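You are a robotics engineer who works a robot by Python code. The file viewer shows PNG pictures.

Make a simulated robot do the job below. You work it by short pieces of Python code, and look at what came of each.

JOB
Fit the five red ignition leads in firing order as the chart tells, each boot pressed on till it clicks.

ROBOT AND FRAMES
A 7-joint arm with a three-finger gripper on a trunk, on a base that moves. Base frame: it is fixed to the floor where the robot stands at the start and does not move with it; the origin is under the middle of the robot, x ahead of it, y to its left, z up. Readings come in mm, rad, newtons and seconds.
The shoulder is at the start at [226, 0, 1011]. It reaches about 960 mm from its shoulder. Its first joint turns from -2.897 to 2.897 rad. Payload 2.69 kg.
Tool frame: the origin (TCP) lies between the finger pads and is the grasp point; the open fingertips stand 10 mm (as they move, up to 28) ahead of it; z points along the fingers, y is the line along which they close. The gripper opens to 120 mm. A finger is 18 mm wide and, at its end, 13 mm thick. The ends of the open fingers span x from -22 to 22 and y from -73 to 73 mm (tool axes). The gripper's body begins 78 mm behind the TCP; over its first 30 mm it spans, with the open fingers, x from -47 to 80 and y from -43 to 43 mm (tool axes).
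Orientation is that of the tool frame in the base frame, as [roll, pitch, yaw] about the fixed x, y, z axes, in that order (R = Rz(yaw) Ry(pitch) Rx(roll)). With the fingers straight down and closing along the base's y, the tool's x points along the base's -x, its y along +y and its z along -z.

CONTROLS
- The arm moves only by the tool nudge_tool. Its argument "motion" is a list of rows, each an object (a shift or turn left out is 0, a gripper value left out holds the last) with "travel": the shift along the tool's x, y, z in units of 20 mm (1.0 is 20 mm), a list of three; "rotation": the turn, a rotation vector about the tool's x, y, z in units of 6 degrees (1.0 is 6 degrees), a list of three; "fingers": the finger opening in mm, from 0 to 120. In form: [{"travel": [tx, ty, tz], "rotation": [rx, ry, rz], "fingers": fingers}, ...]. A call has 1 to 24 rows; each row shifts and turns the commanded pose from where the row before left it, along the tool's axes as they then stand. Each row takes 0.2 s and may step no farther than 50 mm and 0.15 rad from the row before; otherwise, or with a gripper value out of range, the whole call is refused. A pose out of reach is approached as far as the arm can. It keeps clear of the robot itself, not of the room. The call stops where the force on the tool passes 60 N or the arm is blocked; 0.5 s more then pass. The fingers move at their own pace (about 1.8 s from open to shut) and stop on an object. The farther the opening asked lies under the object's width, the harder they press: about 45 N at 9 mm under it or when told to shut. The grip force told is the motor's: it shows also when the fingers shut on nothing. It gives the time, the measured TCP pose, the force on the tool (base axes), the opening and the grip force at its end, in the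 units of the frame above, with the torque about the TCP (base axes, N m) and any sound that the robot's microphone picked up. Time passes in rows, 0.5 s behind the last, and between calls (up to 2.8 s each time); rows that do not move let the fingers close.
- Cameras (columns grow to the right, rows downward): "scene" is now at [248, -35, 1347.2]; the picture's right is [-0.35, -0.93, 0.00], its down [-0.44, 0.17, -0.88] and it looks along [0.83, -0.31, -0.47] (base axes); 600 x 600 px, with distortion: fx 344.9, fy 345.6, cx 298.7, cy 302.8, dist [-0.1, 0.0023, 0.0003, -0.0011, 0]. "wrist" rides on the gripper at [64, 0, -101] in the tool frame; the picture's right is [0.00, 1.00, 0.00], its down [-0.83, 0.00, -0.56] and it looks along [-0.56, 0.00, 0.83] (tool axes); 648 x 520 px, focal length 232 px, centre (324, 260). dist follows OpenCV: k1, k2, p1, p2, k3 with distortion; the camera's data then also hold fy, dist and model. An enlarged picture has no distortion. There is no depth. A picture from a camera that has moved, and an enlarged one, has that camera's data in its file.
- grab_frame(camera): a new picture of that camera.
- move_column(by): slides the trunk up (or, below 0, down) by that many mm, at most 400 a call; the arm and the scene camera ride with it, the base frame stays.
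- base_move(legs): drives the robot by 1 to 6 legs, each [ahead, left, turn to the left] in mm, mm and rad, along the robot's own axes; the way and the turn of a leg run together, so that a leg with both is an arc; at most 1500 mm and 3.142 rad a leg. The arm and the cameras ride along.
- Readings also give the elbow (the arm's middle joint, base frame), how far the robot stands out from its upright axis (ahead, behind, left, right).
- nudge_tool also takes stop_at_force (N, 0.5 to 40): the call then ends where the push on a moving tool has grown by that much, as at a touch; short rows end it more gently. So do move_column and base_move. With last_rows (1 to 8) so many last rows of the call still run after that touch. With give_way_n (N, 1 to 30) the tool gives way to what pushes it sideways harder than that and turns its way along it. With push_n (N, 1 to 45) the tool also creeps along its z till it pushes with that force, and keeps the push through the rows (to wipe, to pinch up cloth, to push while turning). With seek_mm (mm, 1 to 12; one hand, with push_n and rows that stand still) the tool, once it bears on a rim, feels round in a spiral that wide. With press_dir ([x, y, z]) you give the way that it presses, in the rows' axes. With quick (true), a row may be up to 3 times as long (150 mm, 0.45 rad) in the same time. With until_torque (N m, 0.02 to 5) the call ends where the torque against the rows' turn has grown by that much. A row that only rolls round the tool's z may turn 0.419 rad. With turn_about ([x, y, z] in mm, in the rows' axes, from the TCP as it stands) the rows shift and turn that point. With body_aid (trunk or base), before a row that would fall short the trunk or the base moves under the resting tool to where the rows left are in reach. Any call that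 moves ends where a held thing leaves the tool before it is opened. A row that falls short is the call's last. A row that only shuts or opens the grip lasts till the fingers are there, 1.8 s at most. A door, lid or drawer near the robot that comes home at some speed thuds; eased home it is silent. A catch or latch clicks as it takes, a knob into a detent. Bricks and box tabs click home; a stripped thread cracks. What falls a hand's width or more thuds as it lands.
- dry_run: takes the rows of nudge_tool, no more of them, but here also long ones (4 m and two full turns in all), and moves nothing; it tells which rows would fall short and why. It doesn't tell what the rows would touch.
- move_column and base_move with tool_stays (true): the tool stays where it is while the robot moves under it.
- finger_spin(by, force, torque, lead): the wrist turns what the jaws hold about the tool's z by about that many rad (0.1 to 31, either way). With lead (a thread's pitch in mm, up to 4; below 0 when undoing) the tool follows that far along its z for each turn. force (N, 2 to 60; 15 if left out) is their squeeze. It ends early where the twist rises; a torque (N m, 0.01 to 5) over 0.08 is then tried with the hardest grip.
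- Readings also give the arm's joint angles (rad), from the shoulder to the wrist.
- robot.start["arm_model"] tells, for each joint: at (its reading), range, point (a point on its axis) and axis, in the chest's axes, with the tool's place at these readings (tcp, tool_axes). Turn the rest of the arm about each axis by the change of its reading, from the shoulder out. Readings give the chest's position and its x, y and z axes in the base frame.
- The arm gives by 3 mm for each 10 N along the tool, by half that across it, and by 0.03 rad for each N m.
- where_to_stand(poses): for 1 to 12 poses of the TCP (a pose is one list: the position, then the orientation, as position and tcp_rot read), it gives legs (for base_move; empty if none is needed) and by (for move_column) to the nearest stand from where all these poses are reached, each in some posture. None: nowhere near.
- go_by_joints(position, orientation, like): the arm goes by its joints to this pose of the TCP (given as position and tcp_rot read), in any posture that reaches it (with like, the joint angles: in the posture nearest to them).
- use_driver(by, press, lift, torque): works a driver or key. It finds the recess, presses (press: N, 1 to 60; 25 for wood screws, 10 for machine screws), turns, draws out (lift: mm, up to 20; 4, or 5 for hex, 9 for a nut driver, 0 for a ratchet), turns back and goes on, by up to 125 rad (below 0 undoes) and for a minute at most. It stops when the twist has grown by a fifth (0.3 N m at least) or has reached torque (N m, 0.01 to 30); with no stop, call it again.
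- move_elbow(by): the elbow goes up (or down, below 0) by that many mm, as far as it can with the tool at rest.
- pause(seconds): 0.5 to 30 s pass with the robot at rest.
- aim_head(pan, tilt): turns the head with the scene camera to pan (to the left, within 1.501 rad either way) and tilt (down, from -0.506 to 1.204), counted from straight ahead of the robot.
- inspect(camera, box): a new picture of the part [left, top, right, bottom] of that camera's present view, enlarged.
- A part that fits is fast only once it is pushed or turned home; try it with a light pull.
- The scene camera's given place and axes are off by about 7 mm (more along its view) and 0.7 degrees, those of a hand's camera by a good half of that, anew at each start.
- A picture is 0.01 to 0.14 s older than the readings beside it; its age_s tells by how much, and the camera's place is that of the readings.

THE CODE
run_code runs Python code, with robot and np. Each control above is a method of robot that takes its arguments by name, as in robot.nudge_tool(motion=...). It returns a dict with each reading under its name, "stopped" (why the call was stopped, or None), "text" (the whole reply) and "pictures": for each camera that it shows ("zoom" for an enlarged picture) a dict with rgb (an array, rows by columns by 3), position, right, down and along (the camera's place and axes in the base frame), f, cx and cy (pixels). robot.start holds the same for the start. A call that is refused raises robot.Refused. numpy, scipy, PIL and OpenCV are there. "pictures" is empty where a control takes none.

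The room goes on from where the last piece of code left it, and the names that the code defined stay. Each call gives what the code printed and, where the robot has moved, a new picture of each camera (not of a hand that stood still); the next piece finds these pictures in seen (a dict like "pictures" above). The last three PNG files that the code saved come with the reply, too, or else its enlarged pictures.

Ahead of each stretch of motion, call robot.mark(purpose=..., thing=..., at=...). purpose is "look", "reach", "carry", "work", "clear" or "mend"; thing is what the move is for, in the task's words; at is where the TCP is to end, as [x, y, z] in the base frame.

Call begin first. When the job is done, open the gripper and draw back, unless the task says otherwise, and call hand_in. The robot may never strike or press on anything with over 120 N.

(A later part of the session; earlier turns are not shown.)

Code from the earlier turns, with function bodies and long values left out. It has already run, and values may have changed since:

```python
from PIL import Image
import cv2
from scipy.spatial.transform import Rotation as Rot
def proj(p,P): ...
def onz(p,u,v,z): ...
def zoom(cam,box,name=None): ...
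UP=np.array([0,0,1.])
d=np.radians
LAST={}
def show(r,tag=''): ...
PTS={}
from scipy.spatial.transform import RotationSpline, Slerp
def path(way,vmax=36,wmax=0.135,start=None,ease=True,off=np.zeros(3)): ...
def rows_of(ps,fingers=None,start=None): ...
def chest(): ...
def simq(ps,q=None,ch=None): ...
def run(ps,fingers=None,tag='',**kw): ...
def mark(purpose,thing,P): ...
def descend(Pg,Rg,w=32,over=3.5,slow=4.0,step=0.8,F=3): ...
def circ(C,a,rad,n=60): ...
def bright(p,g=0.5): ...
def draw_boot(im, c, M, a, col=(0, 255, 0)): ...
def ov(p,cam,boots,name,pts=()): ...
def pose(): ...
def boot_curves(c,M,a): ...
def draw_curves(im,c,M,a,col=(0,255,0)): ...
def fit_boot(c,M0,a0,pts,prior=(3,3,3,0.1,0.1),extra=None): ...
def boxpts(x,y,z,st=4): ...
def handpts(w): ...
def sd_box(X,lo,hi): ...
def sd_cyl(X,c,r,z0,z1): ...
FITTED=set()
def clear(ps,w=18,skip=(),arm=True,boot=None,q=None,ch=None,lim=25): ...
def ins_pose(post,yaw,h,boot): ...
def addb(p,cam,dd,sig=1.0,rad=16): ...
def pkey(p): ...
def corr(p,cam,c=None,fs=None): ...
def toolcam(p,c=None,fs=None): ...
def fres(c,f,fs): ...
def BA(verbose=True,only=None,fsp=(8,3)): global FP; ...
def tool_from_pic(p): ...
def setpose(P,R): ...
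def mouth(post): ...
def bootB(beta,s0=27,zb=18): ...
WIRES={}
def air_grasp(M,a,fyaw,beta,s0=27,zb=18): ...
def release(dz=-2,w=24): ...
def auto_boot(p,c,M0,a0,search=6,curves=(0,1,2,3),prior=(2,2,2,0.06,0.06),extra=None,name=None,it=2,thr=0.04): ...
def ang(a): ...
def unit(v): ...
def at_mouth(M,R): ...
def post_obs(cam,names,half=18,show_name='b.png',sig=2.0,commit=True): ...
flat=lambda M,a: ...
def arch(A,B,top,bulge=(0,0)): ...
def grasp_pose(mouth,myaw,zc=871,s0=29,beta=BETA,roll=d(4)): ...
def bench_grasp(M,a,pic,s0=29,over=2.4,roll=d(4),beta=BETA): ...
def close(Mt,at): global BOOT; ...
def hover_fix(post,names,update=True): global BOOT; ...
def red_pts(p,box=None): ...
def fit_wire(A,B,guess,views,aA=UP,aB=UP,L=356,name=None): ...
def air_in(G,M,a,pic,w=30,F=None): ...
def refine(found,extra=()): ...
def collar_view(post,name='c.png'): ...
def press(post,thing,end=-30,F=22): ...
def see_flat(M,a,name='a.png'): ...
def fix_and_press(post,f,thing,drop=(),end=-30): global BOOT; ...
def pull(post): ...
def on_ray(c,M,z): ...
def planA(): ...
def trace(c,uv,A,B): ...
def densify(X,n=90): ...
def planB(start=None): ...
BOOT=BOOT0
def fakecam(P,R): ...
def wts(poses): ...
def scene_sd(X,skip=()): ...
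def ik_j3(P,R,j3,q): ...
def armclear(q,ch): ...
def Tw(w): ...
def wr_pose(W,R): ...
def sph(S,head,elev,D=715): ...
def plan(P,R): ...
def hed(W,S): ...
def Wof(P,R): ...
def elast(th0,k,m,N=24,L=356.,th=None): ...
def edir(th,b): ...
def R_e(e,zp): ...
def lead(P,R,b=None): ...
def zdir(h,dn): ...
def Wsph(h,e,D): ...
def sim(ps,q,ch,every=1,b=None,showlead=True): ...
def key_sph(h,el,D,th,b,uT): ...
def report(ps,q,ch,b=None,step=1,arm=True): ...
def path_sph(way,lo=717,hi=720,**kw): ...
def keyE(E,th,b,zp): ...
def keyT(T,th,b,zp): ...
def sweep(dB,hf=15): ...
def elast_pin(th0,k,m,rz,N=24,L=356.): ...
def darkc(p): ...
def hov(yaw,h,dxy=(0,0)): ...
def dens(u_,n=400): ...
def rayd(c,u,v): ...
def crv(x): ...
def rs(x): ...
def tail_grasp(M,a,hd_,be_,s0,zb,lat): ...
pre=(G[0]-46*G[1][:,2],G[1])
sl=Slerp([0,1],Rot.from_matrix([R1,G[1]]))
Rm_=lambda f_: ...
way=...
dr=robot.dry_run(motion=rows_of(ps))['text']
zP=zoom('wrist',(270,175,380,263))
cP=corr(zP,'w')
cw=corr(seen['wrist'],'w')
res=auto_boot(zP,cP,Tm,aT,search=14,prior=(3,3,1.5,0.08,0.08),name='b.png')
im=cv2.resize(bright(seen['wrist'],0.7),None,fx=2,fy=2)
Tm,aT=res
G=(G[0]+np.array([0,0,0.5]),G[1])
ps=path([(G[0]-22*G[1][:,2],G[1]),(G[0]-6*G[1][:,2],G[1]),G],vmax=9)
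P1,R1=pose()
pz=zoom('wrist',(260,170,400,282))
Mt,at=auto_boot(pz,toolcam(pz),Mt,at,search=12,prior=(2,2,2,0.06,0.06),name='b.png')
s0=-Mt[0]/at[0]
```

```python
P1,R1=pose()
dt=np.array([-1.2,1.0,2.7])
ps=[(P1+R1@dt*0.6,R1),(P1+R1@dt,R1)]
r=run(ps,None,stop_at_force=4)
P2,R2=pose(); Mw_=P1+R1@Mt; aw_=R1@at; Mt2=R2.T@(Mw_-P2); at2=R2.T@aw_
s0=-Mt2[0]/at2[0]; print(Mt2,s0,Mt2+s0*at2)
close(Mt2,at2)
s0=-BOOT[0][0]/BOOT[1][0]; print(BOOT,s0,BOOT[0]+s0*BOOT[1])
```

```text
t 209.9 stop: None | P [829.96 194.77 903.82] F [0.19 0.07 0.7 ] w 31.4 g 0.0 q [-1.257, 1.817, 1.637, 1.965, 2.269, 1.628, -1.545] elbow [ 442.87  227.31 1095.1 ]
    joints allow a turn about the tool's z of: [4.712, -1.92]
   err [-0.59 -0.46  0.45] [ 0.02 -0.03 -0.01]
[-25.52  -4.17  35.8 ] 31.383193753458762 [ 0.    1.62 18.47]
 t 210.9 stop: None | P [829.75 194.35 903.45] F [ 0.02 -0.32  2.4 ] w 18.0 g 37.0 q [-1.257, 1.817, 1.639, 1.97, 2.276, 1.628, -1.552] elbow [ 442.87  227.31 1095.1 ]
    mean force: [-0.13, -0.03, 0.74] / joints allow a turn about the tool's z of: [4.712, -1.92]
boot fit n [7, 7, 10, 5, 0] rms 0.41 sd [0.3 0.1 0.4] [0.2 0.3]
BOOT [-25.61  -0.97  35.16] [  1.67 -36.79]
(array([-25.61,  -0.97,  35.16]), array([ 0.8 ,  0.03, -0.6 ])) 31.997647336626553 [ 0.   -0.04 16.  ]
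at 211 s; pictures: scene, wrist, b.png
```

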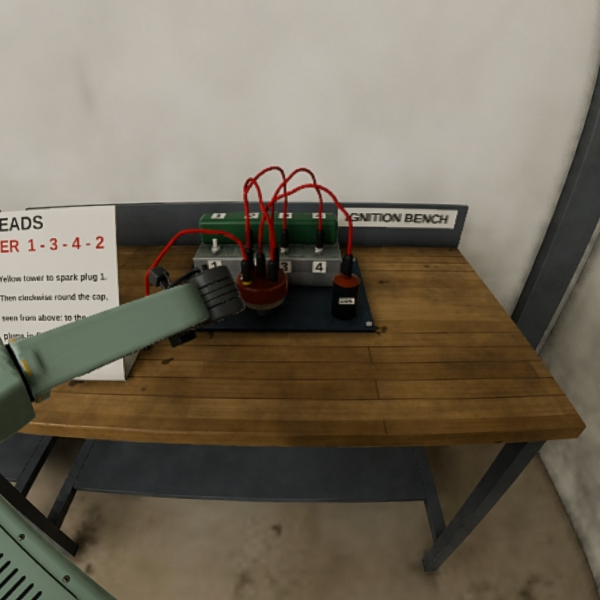

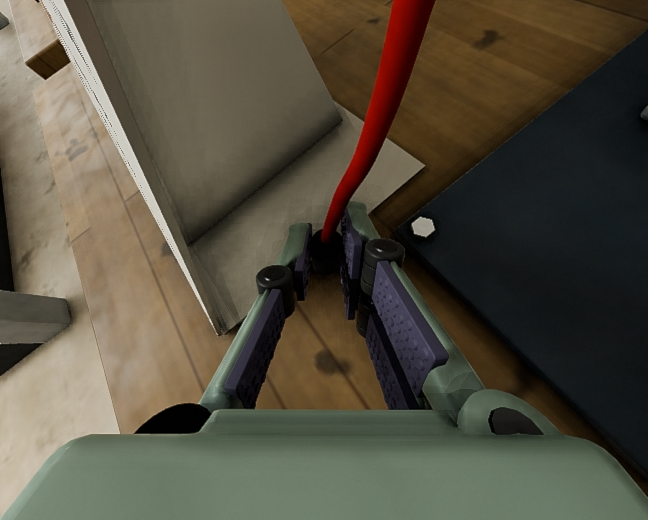

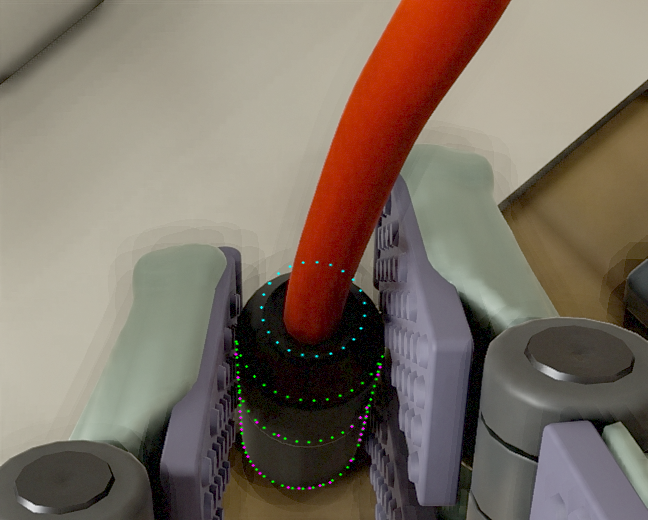

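```python
WIRES.pop('w5',None)
BOOT=(np.array([-25.5,-0.6,35.2]),unit(np.array([0.81,0.01,-0.585])))
P1,R1=pose(); M1=P1+R1@BOOT[0]; print(M1,R1@BOOT[1])
YAW=d(-7)
def upr(M,hd_):
    P_,R_=ins_pose('p1',d(hd_),0,BOOT); return np.array(M,float)-R_@BOOT[0],R_
def blend(M,hd_,f_):
    Rb=Slerp([0,1],Rot.from_matrix([R1,upr(M,hd_)[1]]))(f_).as_matrix(); return np.array(M,float)-Rb@BOOT[0],Rb
way=[blend(M1+[3,-10,16],48,0.05),blend((850,178,925),42,0.55),upr((905,166,975),28),upr((985,148,1006),11),upr((1045,114,1010),-3),ins_pose('p1',YAW,14,BOOT)]
ps=path(way,vmax=24,wmax=0.1,off=BOOT[0])
qn=np.array(LAST['joint angles'])
for (P_,R_),o in zip(ps,simq(ps)): print((P_+R_@BOOT[0]).round(),o[0],np.round(o[1],2).tolist(),{k:v for k,v in armclear(o[1],chest())[1].items() if v<70})
clear(ps,18,boot=BOOT,lim=35)
clear([ins_pose('p1',YAW,h_,BOOT) for h_ in (14,0,-22)],18,skip=('p1',),boot=BOOT,q=simq(ps)[-1][1],lim=35)
dr=robot.dry_run(motion=rows_of(ps+[ins_pose('p1',YAW,-32,BOOT)]))['text']; print(len(ps),dr[:300])
```

```text
[830.02 209.63 862.76] [ 0.19 -0.11  0.98]
[832. 203. 873.] True [-1.25, 1.83, 1.62, 1.97, 2.26, 1.64, -1.55] {}
[837. 192. 893.] True [-1.26, 1.84, 1.57, 1.99, 2.24, 1.62, -1.54] {}
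[844. 183. 913.] True [-1.28, 1.85, 1.52, 2.0, 2.22, 1.59, -1.52] {}
[854. 176. 931.] True [-1.31, 1.85, 1.47, 2.0, 2.2, 1.54, -1.48] {}
[868. 173. 947.] True [-1.33, 1.84, 1.42, 1.98, 2.18, 1.45, -1.39] {}
[884. 170. 961.] True [-1.35, 1.83, 1.39, 1.95, 2.16, 1.36, -1.3] {}
[901. 167. 973.] True [-1.35, 1.81, 1.36, 1.91, 2.13, 1.27, -1.2] {}
[921. 163. 984.] True [-1.34, 1.81, 1.35, 1.84, 2.09, 1.2, -1.09] {}
[941. 159. 993.] True [-1.3, 1.8, 1.34, 1.77, 2.04, 1.15, -0.98] {}
[ 962.  154. 1001.] True [-1.27, 1.8, 1.33, 1.69, 1.99, 1.1, -0.86] {}
[ 984.  148. 1006.] True [-1.22, 1.78, 1.32, 1.6, 1.93, 1.05, -0.74] {}
[1005.  139. 1008.] True [-1.17, 1.77, 1.32, 1.52, 1.87, 1.01, -0.61] {}
[1025.  127. 1009.] True [-1.12, 1.76, 1.31, 1.43, 1.81, 0.98, -0.48] {}
[1044.  114. 1010.] True [-1.06, 1.74, 1.3, 1.34, 1.73, 0.96, -0.33] {}
[1057.  106. 1001.] True [-1.02, 1.71, 1.29, 1.28, 1.7, 0.95, -0.24] {}
[1062.  103.  994.] True [-1.01, 1.7, 1.29, 1.26, 1.69, 0.94, -0.2] {}
clear: [(10.9, 'boot', 'bench', 0), (13.5, 'boot', 'chart', 0), (14.0, 'boot', 'p1', 15), (14.5, 'fing', 'bench', 0), (22.9, 'fing', 'plate', 0), (23.3, 'fing', 'p1', 15), (25.4, 'fing', 'cover', 15), (26.7, 'boot', 'cover', 15), (27.8, 'fing', 'chart', 0)]
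  ik ok True min margin [1.51, 0.31, 0.95, 0.57, 0.6, 0.37, 1.45] end [-1.01, 1.7, 1.29, 1.26, 1.69, 0.94, -0.2] elbow [ 520.  190. 1065.]
clear: [(13.4, 'boot', 'block', 2), (16.3, 'fing', 'cover', 2), (21.5, 'fing', 'block', 2), (26.7, 'boot', 'cover', 0), (28.4, 'wrist', 'chart', 2)]
  ik ok True min margin [1.84, 0.46, 1.24, 1.23, 1.13, 1.07, 2.77] end [-1.03, 1.65, 1.33, 1.31, 1.74, 0.9, -0.23] elbow [ 516.  196. 1046.]
16 every row is in reach
at 211 s; pictures: scene, wrist
```

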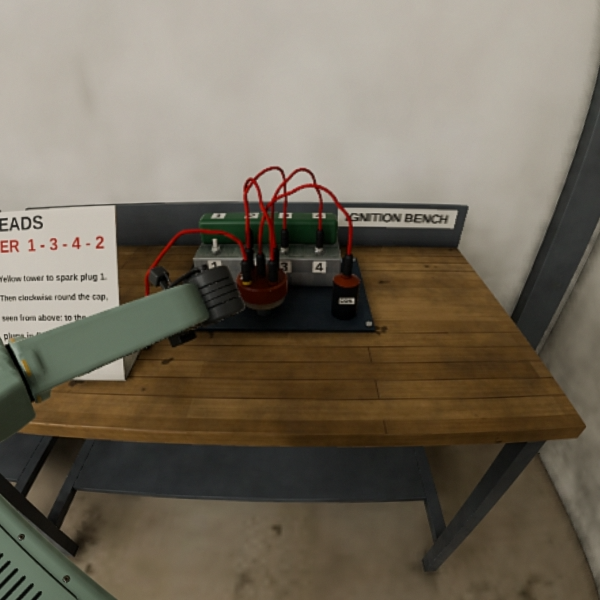

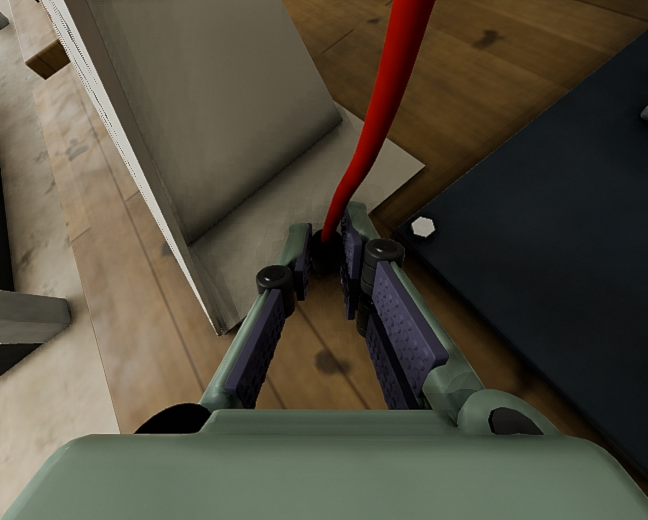

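```python
YAW=d(-4)
way=[blend(M1+[3,-10,16],48,0.05),blend((850,178,925),42,0.55),upr((905,166,978),28),upr((985,148,1016),12),upr((1045,113,1026),-1),ins_pose('p1',YAW,30,BOOT)]
ps=path(way,vmax=24,wmax=0.1,off=BOOT[0])
clear(ps,18,boot=BOOT,lim=30)
dr=robot.dry_run(motion=rows_of(ps))['text']; print(len(ps),dr[:300])
if 'every row is in reach' in dr:
    mark('carry','fifth lead, free boot to plug 1',ps[-1][0])
    r=run(ps)
    print(mouth('p1'))
    zB=zoom('wrist',(275,205,375,285)); Image.fromarray(bright(zB,0.6)).save('z1.png'); cB=corr(zB,'w'); print(proj(cB,PTS['p1']))
```

```text
clear: [(11.0, 'boot', 'bench', 0), (13.7, 'boot', 'chart', 0), (14.6, 'fing', 'bench', 0), (22.9, 'fing', 'plate', 0), (27.5, 'boot', 'cover', 15), (27.8, 'fing', 'chart', 0)]
  ik ok True min margin [1.51, 0.31, 0.95, 0.57, 0.6, 0.37, 1.45] end [-1.0, 1.73, 1.29, 1.26, 1.73, 0.96, -0.29] elbow [ 522.  186. 1076.]
16 every row is in reach
 t 214.5 stop: None | P [1049.38  101.83 1051.04] F [ 0.58 -0.1  -0.1 ] w 18.0 g 36.5 q [-0.991, 1.723, 1.278, 1.265, 1.744, 0.974, -0.29] elbow [ 523.78  184.3  1070.4 ]
    joints allow a turn about the tool's z of: [3.142, -2.793]
   err [ 0.69 -1.54 -0.65] [-0.15 -0.1   0.04]
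(array([ 0.76, -1.63, 29.38]), array([-0.1 ,  0.15]))
[310.76 460.2 ]
at 215 s; pictures: scene, wrist, z1.png
```

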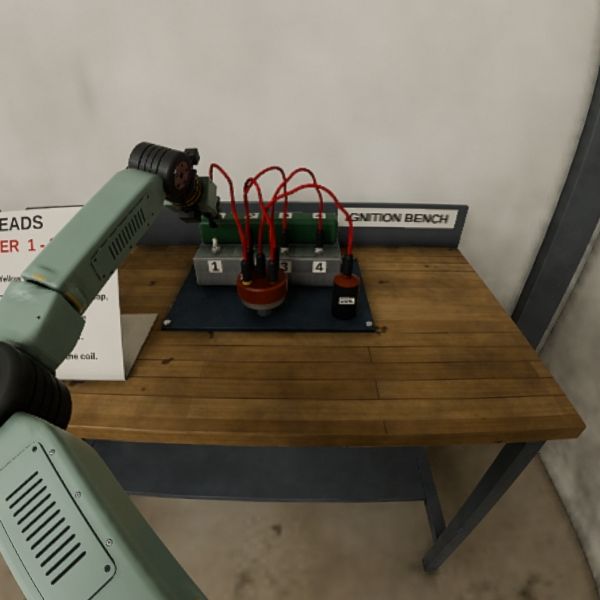

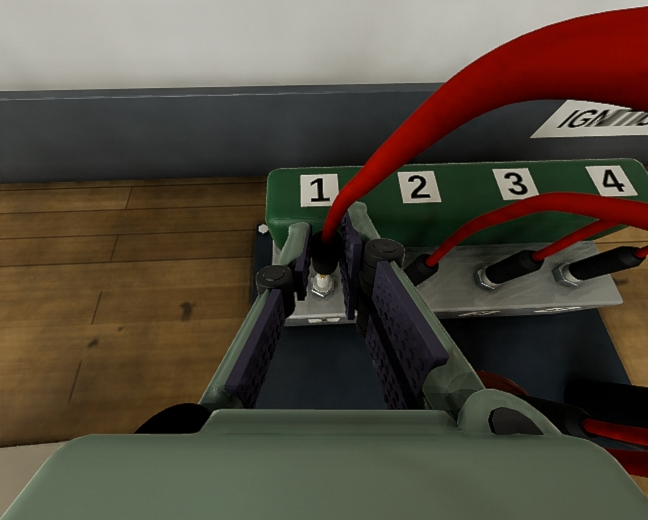

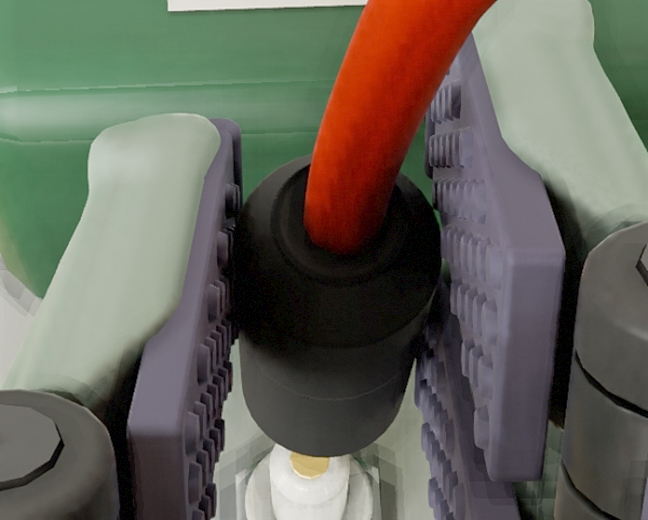

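```python
pz=zoom('wrist',(272,205,380,292)); c=toolcam(pz)
o=auto_boot(pz,c,BOOT[0],BOOT[1],search=8,prior=(2,1,2,0.05,0.05),name='b.png',thr=0.025)
print(o, np.degrees(np.arctan2(-o[1][2],o[1][0])), np.degrees(o[1][1]))
pts=[(2,252,425),(2,280,447),(2,322,457),(2,365,447),(2,398,415),(3,250,366),(3,285,391),(3,325,400),(3,370,391),(3,405,363),(0,238,335),(0,241,390),(1,419,345),(1,408,388),(1,438,262),(0,233,258)]
o2=fit_boot(toolcam(zB),BOOT[0],BOOT[1],pts,prior=(2,1,2,0.05,0.05)); print(o2, np.degrees(np.arctan2(-o2[1][2],o2[1][0])))
print(onz(cB,310,462,PTS['p1'][2])-PTS['p1'])
```

```text
boot fit n [13, 11, 14, 13, 0] rms 2.27 sd [0.2 0.  0.3] [0.1 0.1]
(array([-21.15,  -0.95,  29.4 ]), array([ 0.82,  0.03, -0.57])) 34.67317185028366 1.5703282395590634
(array([-26.81,  -1.03,  36.27]), array([ 0.79,  0.02, -0.62]), array([ 2.8, -0.4, -2.3, -1.2,  1.2,  3.9,  1. , -0.5, -0.9, -1. ,  1.3, -0.5,  1.8,  2.4, -1.6,  3. ]), array([0.44, 0.05, 0.56, 0.  , 0.  ])) 38.12647039272994
[-0.23  0.11  0.  ]
at 215 s; pictures: b.png
```

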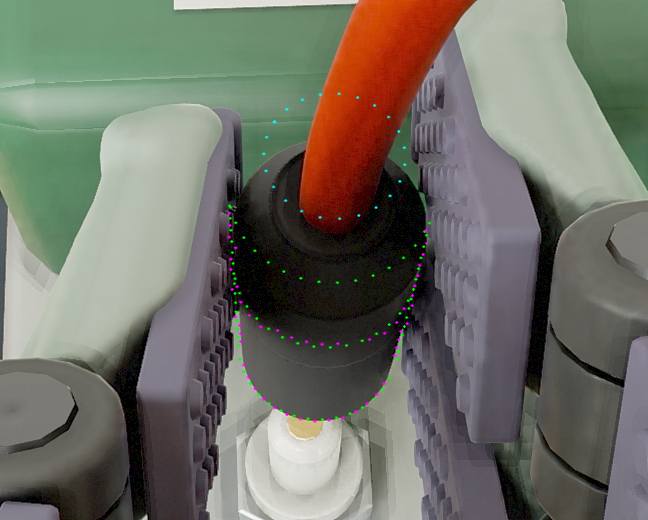

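```python
o=auto_boot(pz,c,o2[0],o2[1],search=5,prior=(2,1,2,0.05,0.05),name='b.png',thr=0.025)
print(o, np.degrees(np.arctan2(-o[1][2],o[1][0])), np.degrees(o[1][1]))
im=cv2.resize(bright(pz,0.42),None,fx=2,fy=2,interpolation=cv2.INTER_CUBIC); Image.fromarray(im[200:900,350:1000]).save('z1.png')
```

```text
boot fit n [11, 7, 14, 10, 0] rms 0.18 sd [0.4 0.  0.4] [0.1 0.2]
(array([-26.42,  -1.  ,  36.26]), array([ 0.78,  0.03, -0.62])) 38.38934268777563 1.7748599499314504
at 215 s; pictures: b.png, z1.png
```

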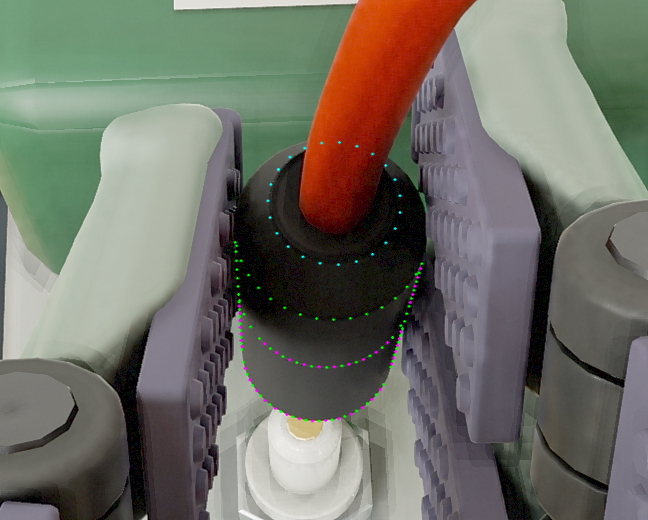

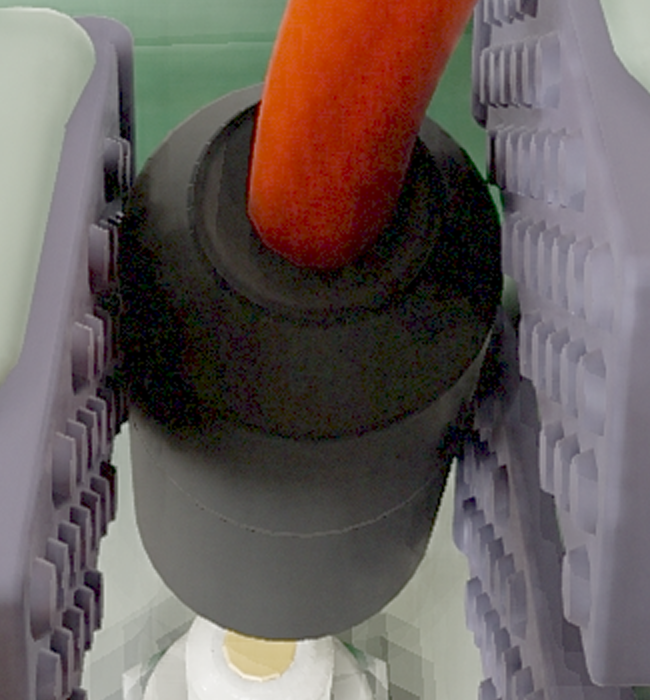

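```python
BOOT=(o[0],unit(o[1]))
Pi,Ri=ins_pose('p1',YAW,9,BOOT); print(Ri@BOOT[1],Pi+Ri@BOOT[0]-PTS['p1'])
ps=path([ins_pose('p1',YAW,20,BOOT),(Pi,Ri)],vmax=8,off=BOOT[0])
clear(ps+[ins_pose('p1',YAW,-22,BOOT)],18,skip=('p1',),boot=BOOT,lim=30)
mark('carry','fifth lead, free boot to plug 1',Pi)
r=run(ps)
print(mouth('p1'))
print(collar_view('p1'))
```

```text
[ 0. -0.  1.] [0. 0. 9.]
clear: [(13.4, 'boot', 'block', 4), (13.9, 'fing', 'cover', 4), (23.3, 'fing', 'block', 4), (26.6, 'boot', 'cover', 0)]
  ik ok True min margin [1.87, 0.44, 1.24, 1.2, 1.09, 1.0, 2.68] end [-1.0, 1.67, 1.32, 1.29, 1.77, 0.96, -0.32] elbow [ 525.  189. 1053.]
 t 215.7 stop: None | P [1049.95  103.02 1033.57] F [0.41 0.05 0.4 ] w 18.0 g 36.9 q [-0.977, 1.714, 1.293, 1.243, 1.728, 1.0, -0.291] elbow [ 528.51  184.01 1070.7 ]
    joints allow a turn about the tool's z of: [3.316, -2.793]
   err [-0.35 -0.56  0.94] [ 0.02  0.09 -0.26]
(array([-0.42, -0.6 ,  9.92]), array([ 0.09, -0.02]))
None
at 216 s; pictures: scene, wrist, c.png
```

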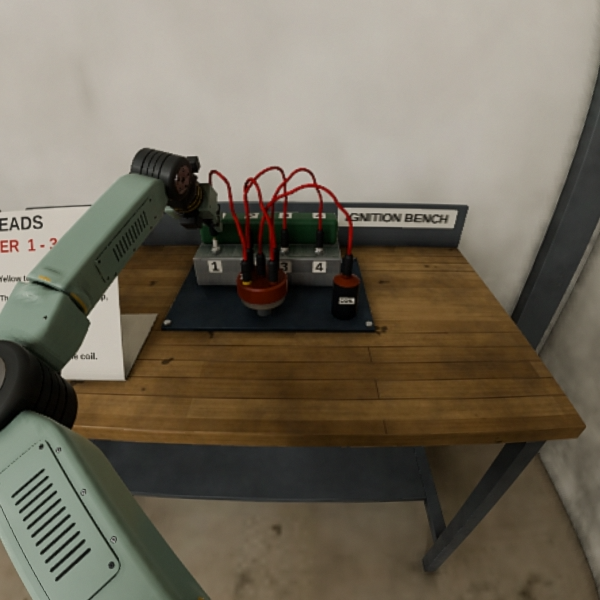

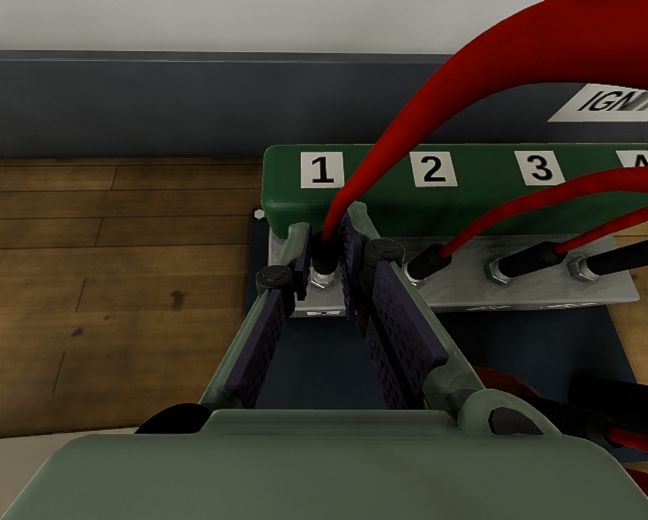

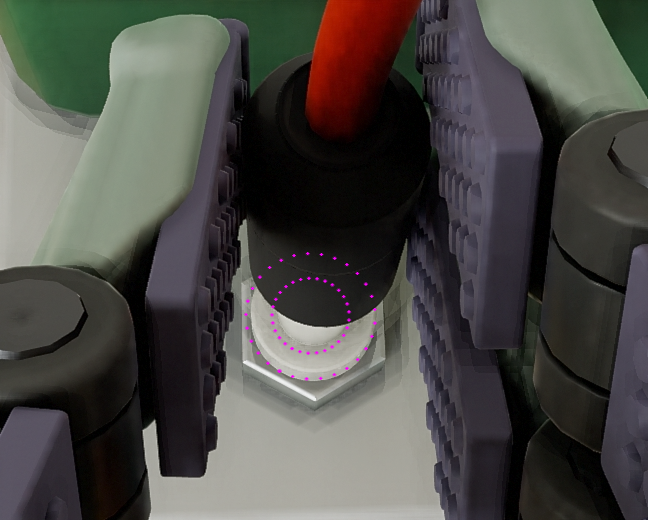

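```python
r=press('p1','fifth lead boot on plug 1')
txt=LAST['text']; print('snap' in txt)
if 'snap' in txt:
    pull('p1')
pz=zoom('wrist',(260,200,400,312)); Image.fromarray(bright(pz,0.6)).save('a.png')
```

```text
t 219.2 stop: None | P [1050.33  104.38 1001.9 ] F [ 4.19 -1.36 13.3 ] w 18.0 g 36.0 q [-1.0, 1.665, 1.326, 1.293, 1.784, 0.942, -0.332] elbow [ 521.98  194.34 1051.9 ]
    joints allow a turn about the tool's z of: [3.316, -2.793] / heard: snap
   err [0.03 0.81 8.27] [-0.1  -0.96  0.1 ]
(array([  0.75,   0.76, -21.53]), array([-0.96,  0.1 ])) [-0.12, -0.17, 0.0]
True
 t 220.5 stop: None | P [1050.77  104.39 1002.28] F [ 0.88 -2.23  0.  ] w 18.0 g 36.5 q [-0.993, 1.672, 1.326, 1.281, 1.772, 0.96, -0.325] elbow [ 527.91  186.89 1051.4 ]
    mean force: [-0.43, -2.37, 0.22] / joints allow a turn about the tool's z of: [3.316, -2.793]
   err [-0.07  0.17 -8.67] [0.04 0.99 0.04]
(array([  0.44,   0.8 , -21.36]), array([0.03, 0.06]))
at 221 s; pictures: scene, wrist, a.png
```

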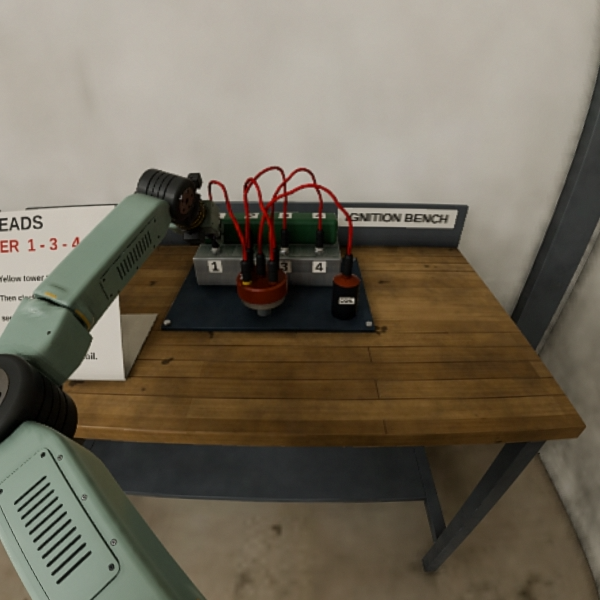

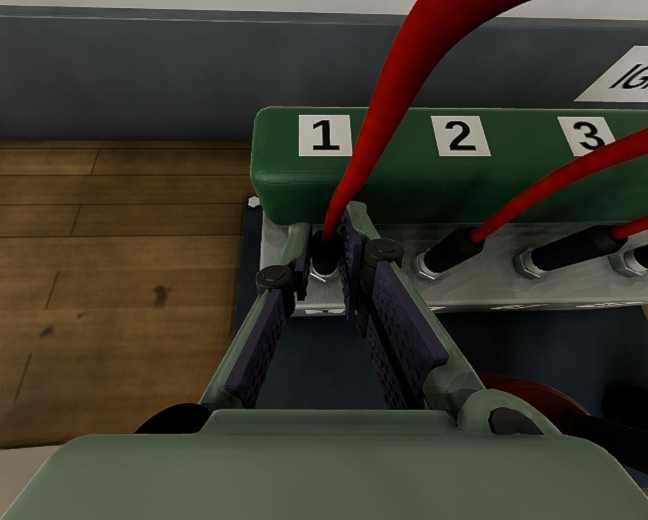

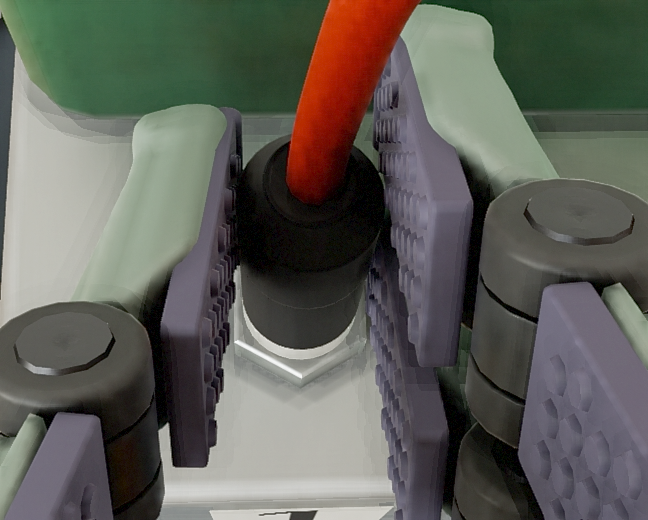

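```python
P1,R1=pose()
r=run([(P1+np.array([0,0,z_]),R1) for z_ in (1.8,3.5,3.5,3.5)])
print(mouth('p1'))
```

```text
t 221.4 stop: None | P [1051.5   103.96 1001.89] F [ 0.76 -3.03 -5.9 ] w 18.0 g 36.7 q [-0.991, 1.676, 1.325, 1.276, 1.763, 0.965, -0.321] elbow [ 525.65  190.19 1056.  ]
    mean force: [-0.37, -3.2, -5.36] / joints allow a turn about the tool's z of: [3.316, -2.793]
   err [ 0.73 -0.43 -3.89] [-0.07  0.36  0.02]
(array([  0.9 ,   0.32, -21.82]), array([0.4 , 0.13]))
at 221 s; pictures: scene, wrist
```

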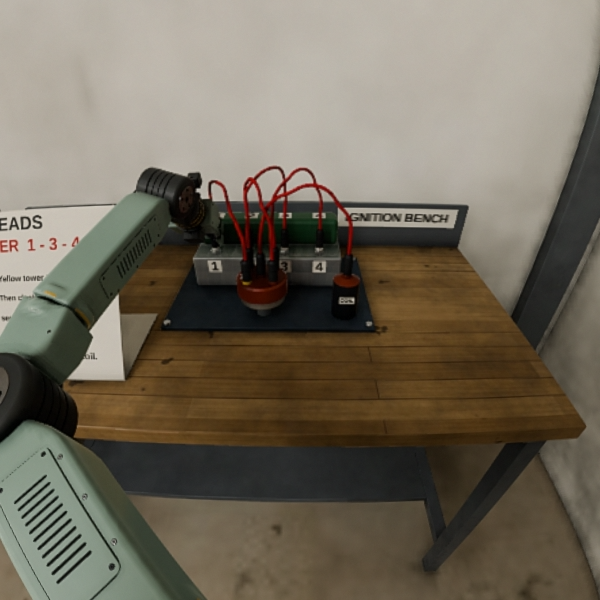

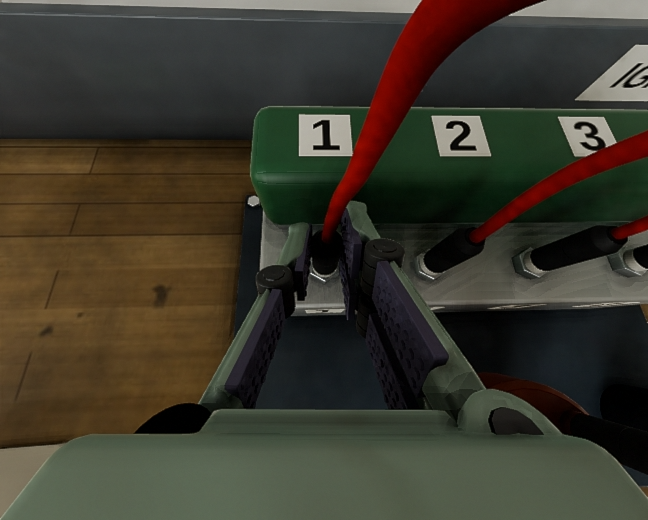

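```python
FITTED.add('p1')
P1,R1=pose(); Pend=np.array([775,100,1140.])
mark('clear','fifth lead boot on plug 1',Pend)
release(-3.2,26)
P1,R1=pose()
Rend=R_e(UP*1.0,zdir(-4,0)) if 0 else Rot.from_euler('y',-6,degrees=True).as_matrix()@R1
way=[(P1-20*R1[:,2],R1),(P1-55*R1[:,2]+[0,4,0],R1),(np.array([920,114,1095.]),R1),(Pend,Rend)]
ps=path(way,vmax=32,wmax=0.1)
WIRES['w5']=(arch('FL','p1',1135),8)
clear(ps[:2],26,skip=('p1',),lim=20); clear(ps[2:8],45,lim=30); clear(ps[8:],90,lim=60)
dr=robot.dry_run(motion=rows_of(ps))['text']; print(len(ps),dr[:300])
if 'every row is in reach' in dr:
    rows=rows_of(ps,26)
    for i_,rw in enumerate(rows): rw['fingers']=26 if i_<2 else (45 if i_<7 else 90)
    r=robot.nudge_tool(motion=rows); show(r)
```

```text
release t 222.5 stop: None | P [1051.09  104.95 1002.04] F [-0.24  0.34  0.  ] w 25.9 g 0.1 q [-0.99, 1.674, 1.325, 1.272, 1.765, 0.965, -0.318] elbow [ 525.65  190.19 1056.  ]
    joints allow a turn about the tool's z of: [3.316, -2.793]
clear: [(2.6, 'fing', 'w5', 0), (6.8, 'cam', 'w5', 0)]
  ik ok True min margin [1.78, 0.46, 1.25, 1.18, 1.1, 1.0, 2.65] end [-1.08, 1.71, 1.29, 1.39, 1.74, 1.01, -0.35] elbow [ 498.  205. 1067.]
clear: [(26.1, 'fing', 'w5', 0), (27.3, 'body', 'w5', 0)]
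  ik ok True min margin [1.42, 0.39, 1.31, 0.75, 1.15, 0.87, 2.52] end [-1.44, 1.77, 1.07, 1.82, 1.61, 1.14, -0.48] elbow [ 377.  251. 1097.]
clear: []
  ik ok True min margin [1.2, 0.39, 1.54, 0.5, 1.28, 0.86, 2.46] end [-1.66, 1.74, 0.92, 2.06, 1.55, 1.15, -0.55] elbow [ 298.  260. 1091.]
12 every row is in reach
 t 225.3 stop: None | P [ 774.83   99.28 1140.33] F [-0.54  0.   -0.5 ] w 89.8 g 0.0 q [-1.651, 1.728, 0.909, 2.066, 1.559, 1.161, -0.545] elbow [ 302.12  264.03 1083.6 ]
    joints allow a turn about the tool's z of: [3.491, -2.443]
at 225 s; pictures: scene, wrist
```

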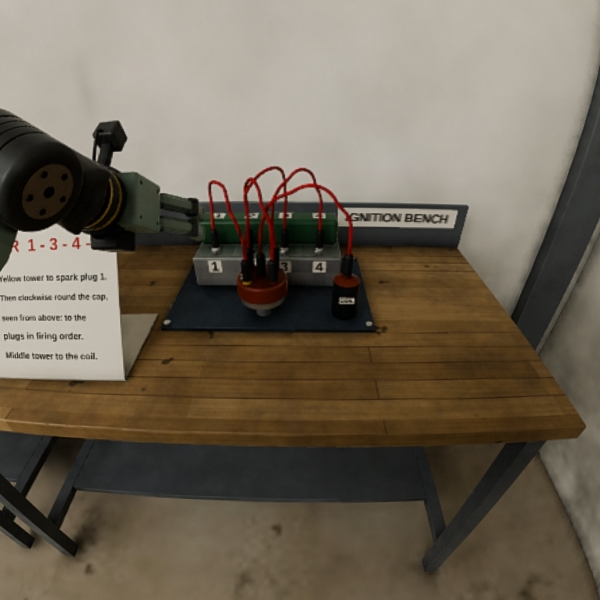

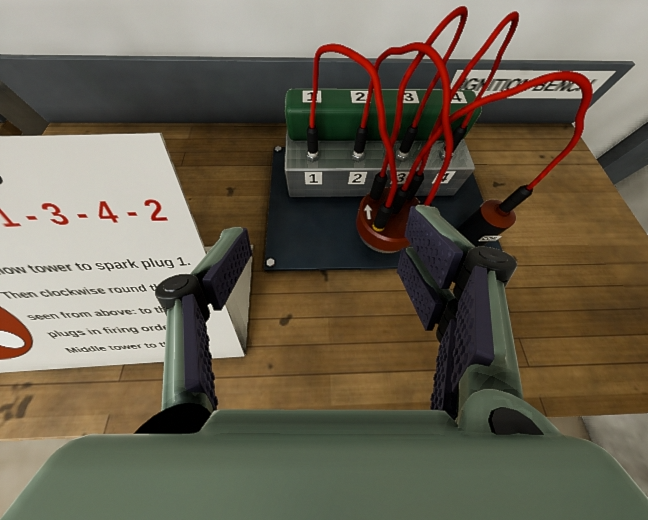

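```python
z1_=zoom('scene',(190,155,370,335)); Image.fromarray(bright(z1_,0.7)).resize((1200,1200),Image.LANCZOS).save('z1.png')
z2_=zoom('wrist',(280,0,600,256)); Image.fromarray(bright(z2_,0.7)).resize((1296,1040),Image.LANCZOS).save('z2.png')
a_=zoom('scene',(230,240,295,305)); b_=zoom('scene',(200,215,270,285)); c_=zoom('scene',(275,215,365,305)); e_=zoom('wrist',(350,160,440,232))
Image.fromarray(np.vstack([np.hstack([bright(a_,0.6),bright(b_,0.6)]),np.hstack([bright(c_,0.6),cv2.resize(bright(e_,0.6),(600,600))])])).save('z3.png')
```

```text
at 225 s; pictures: z1.png, z2.png, z3.png
```

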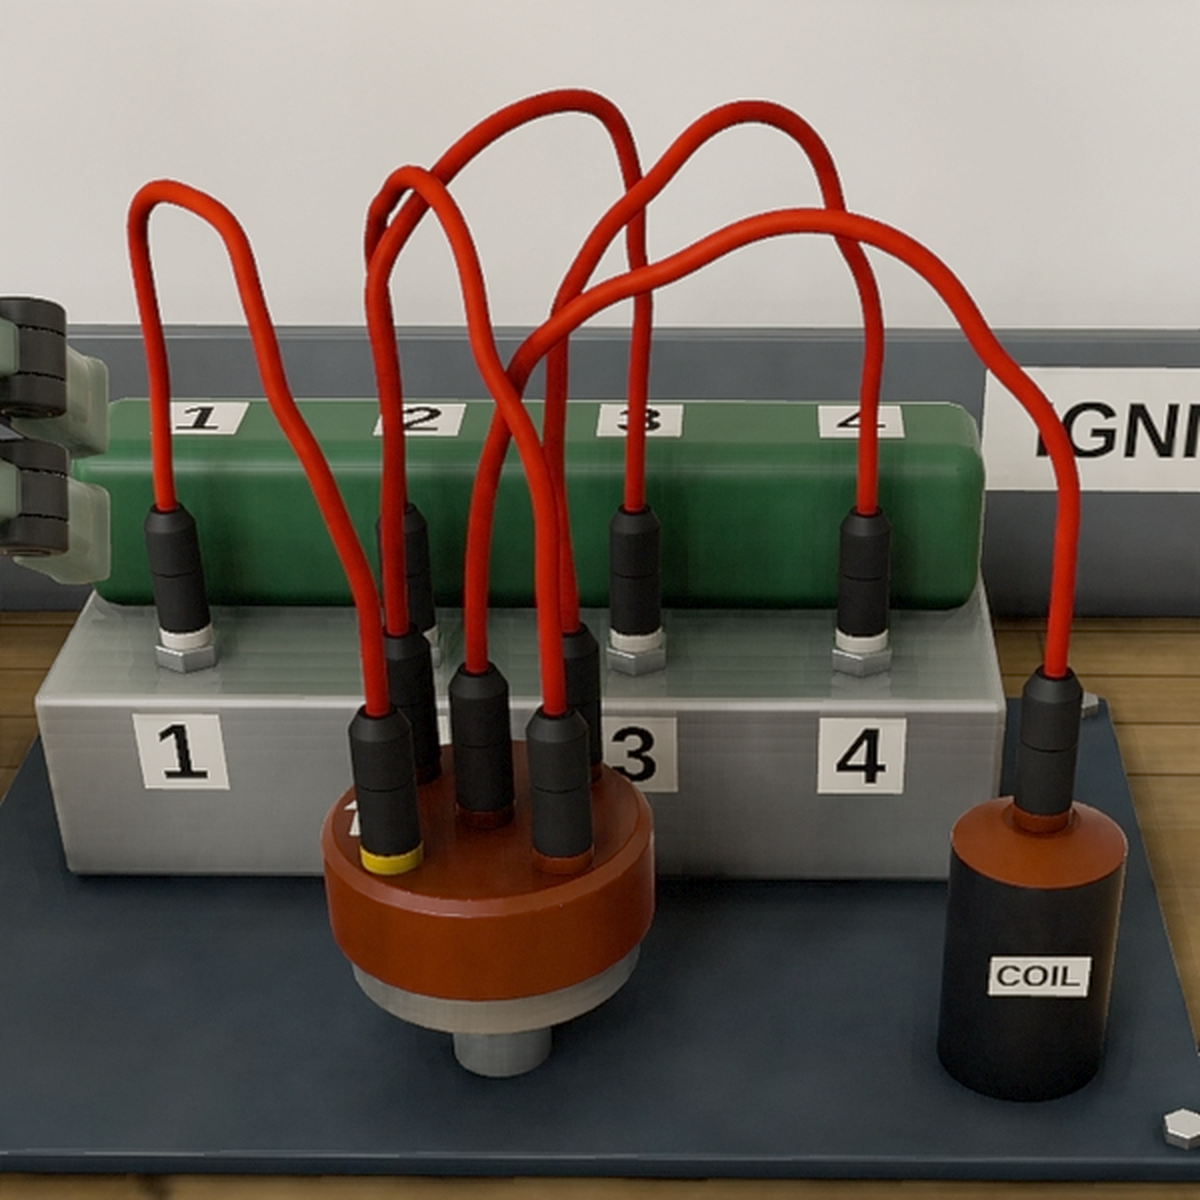

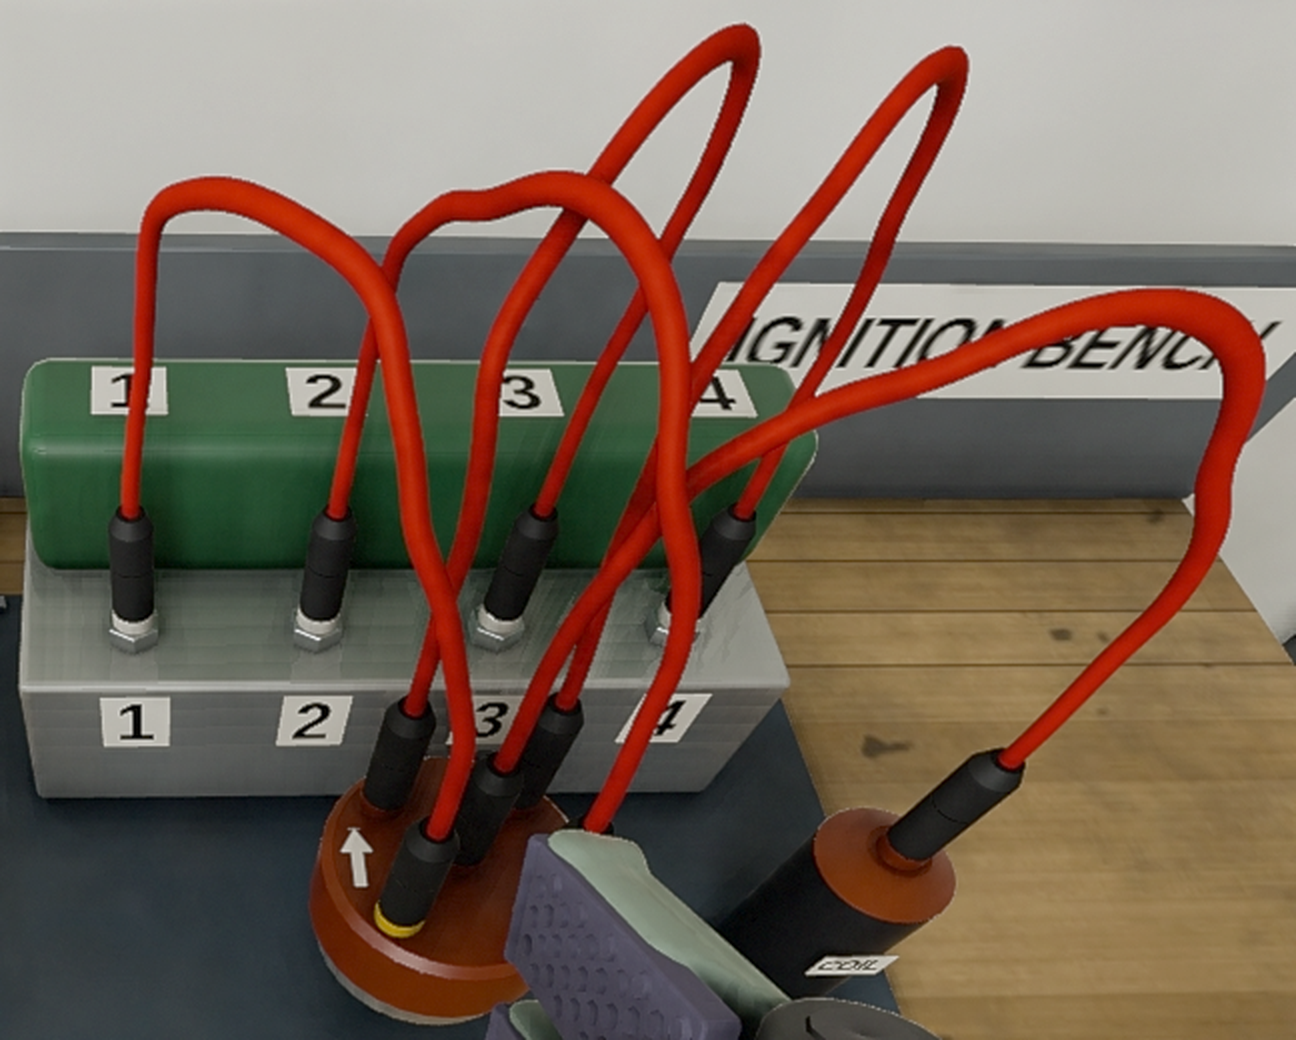

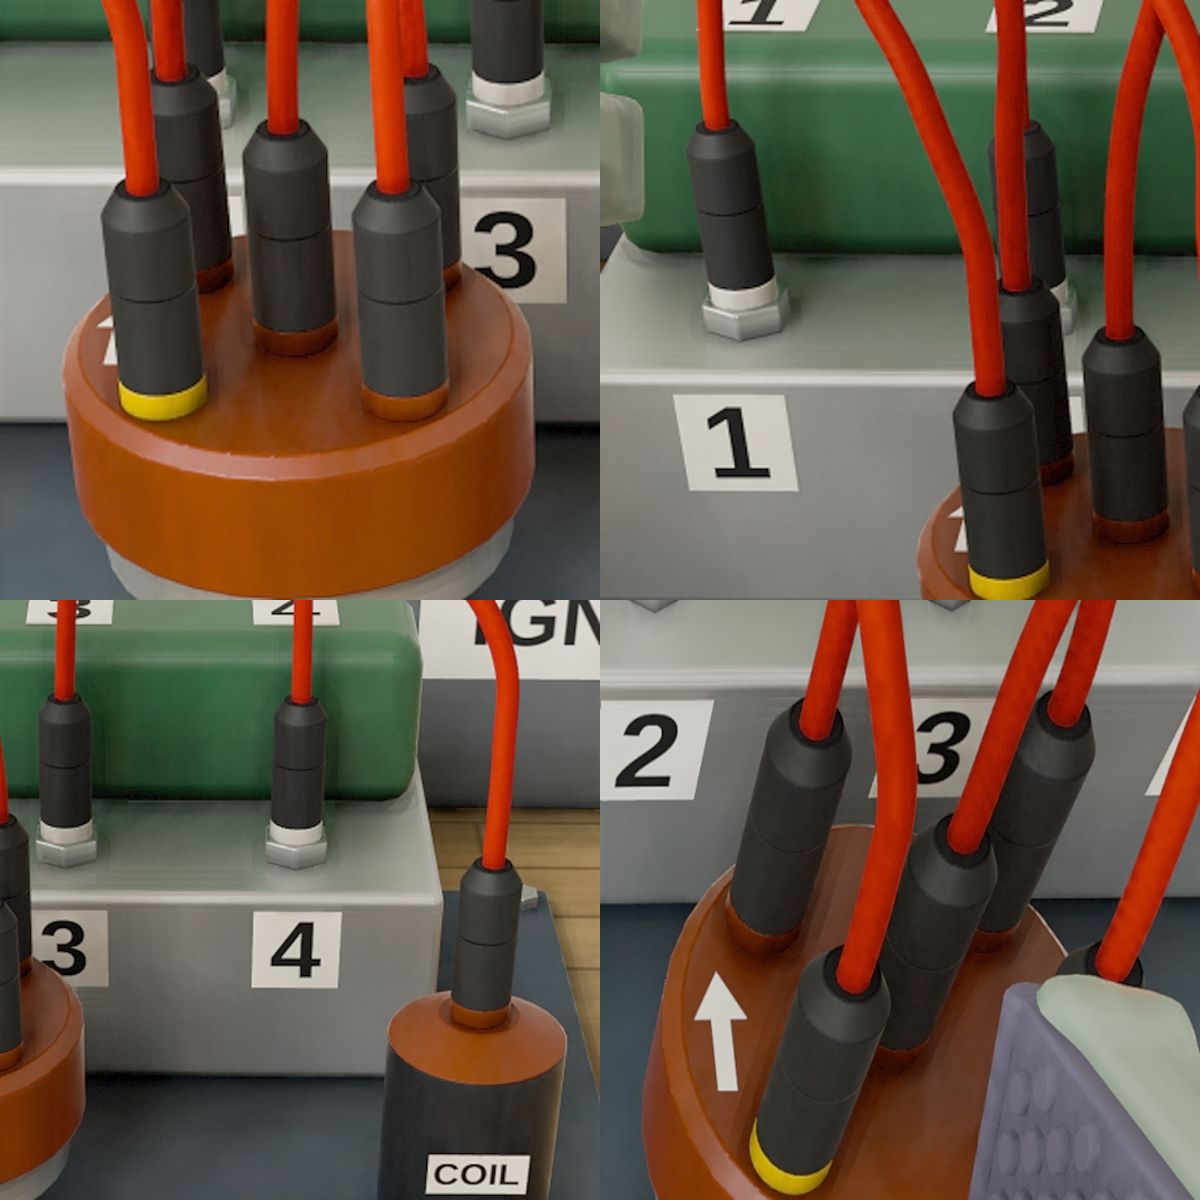

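Request:
hand_in()

```text
Handed in.
```

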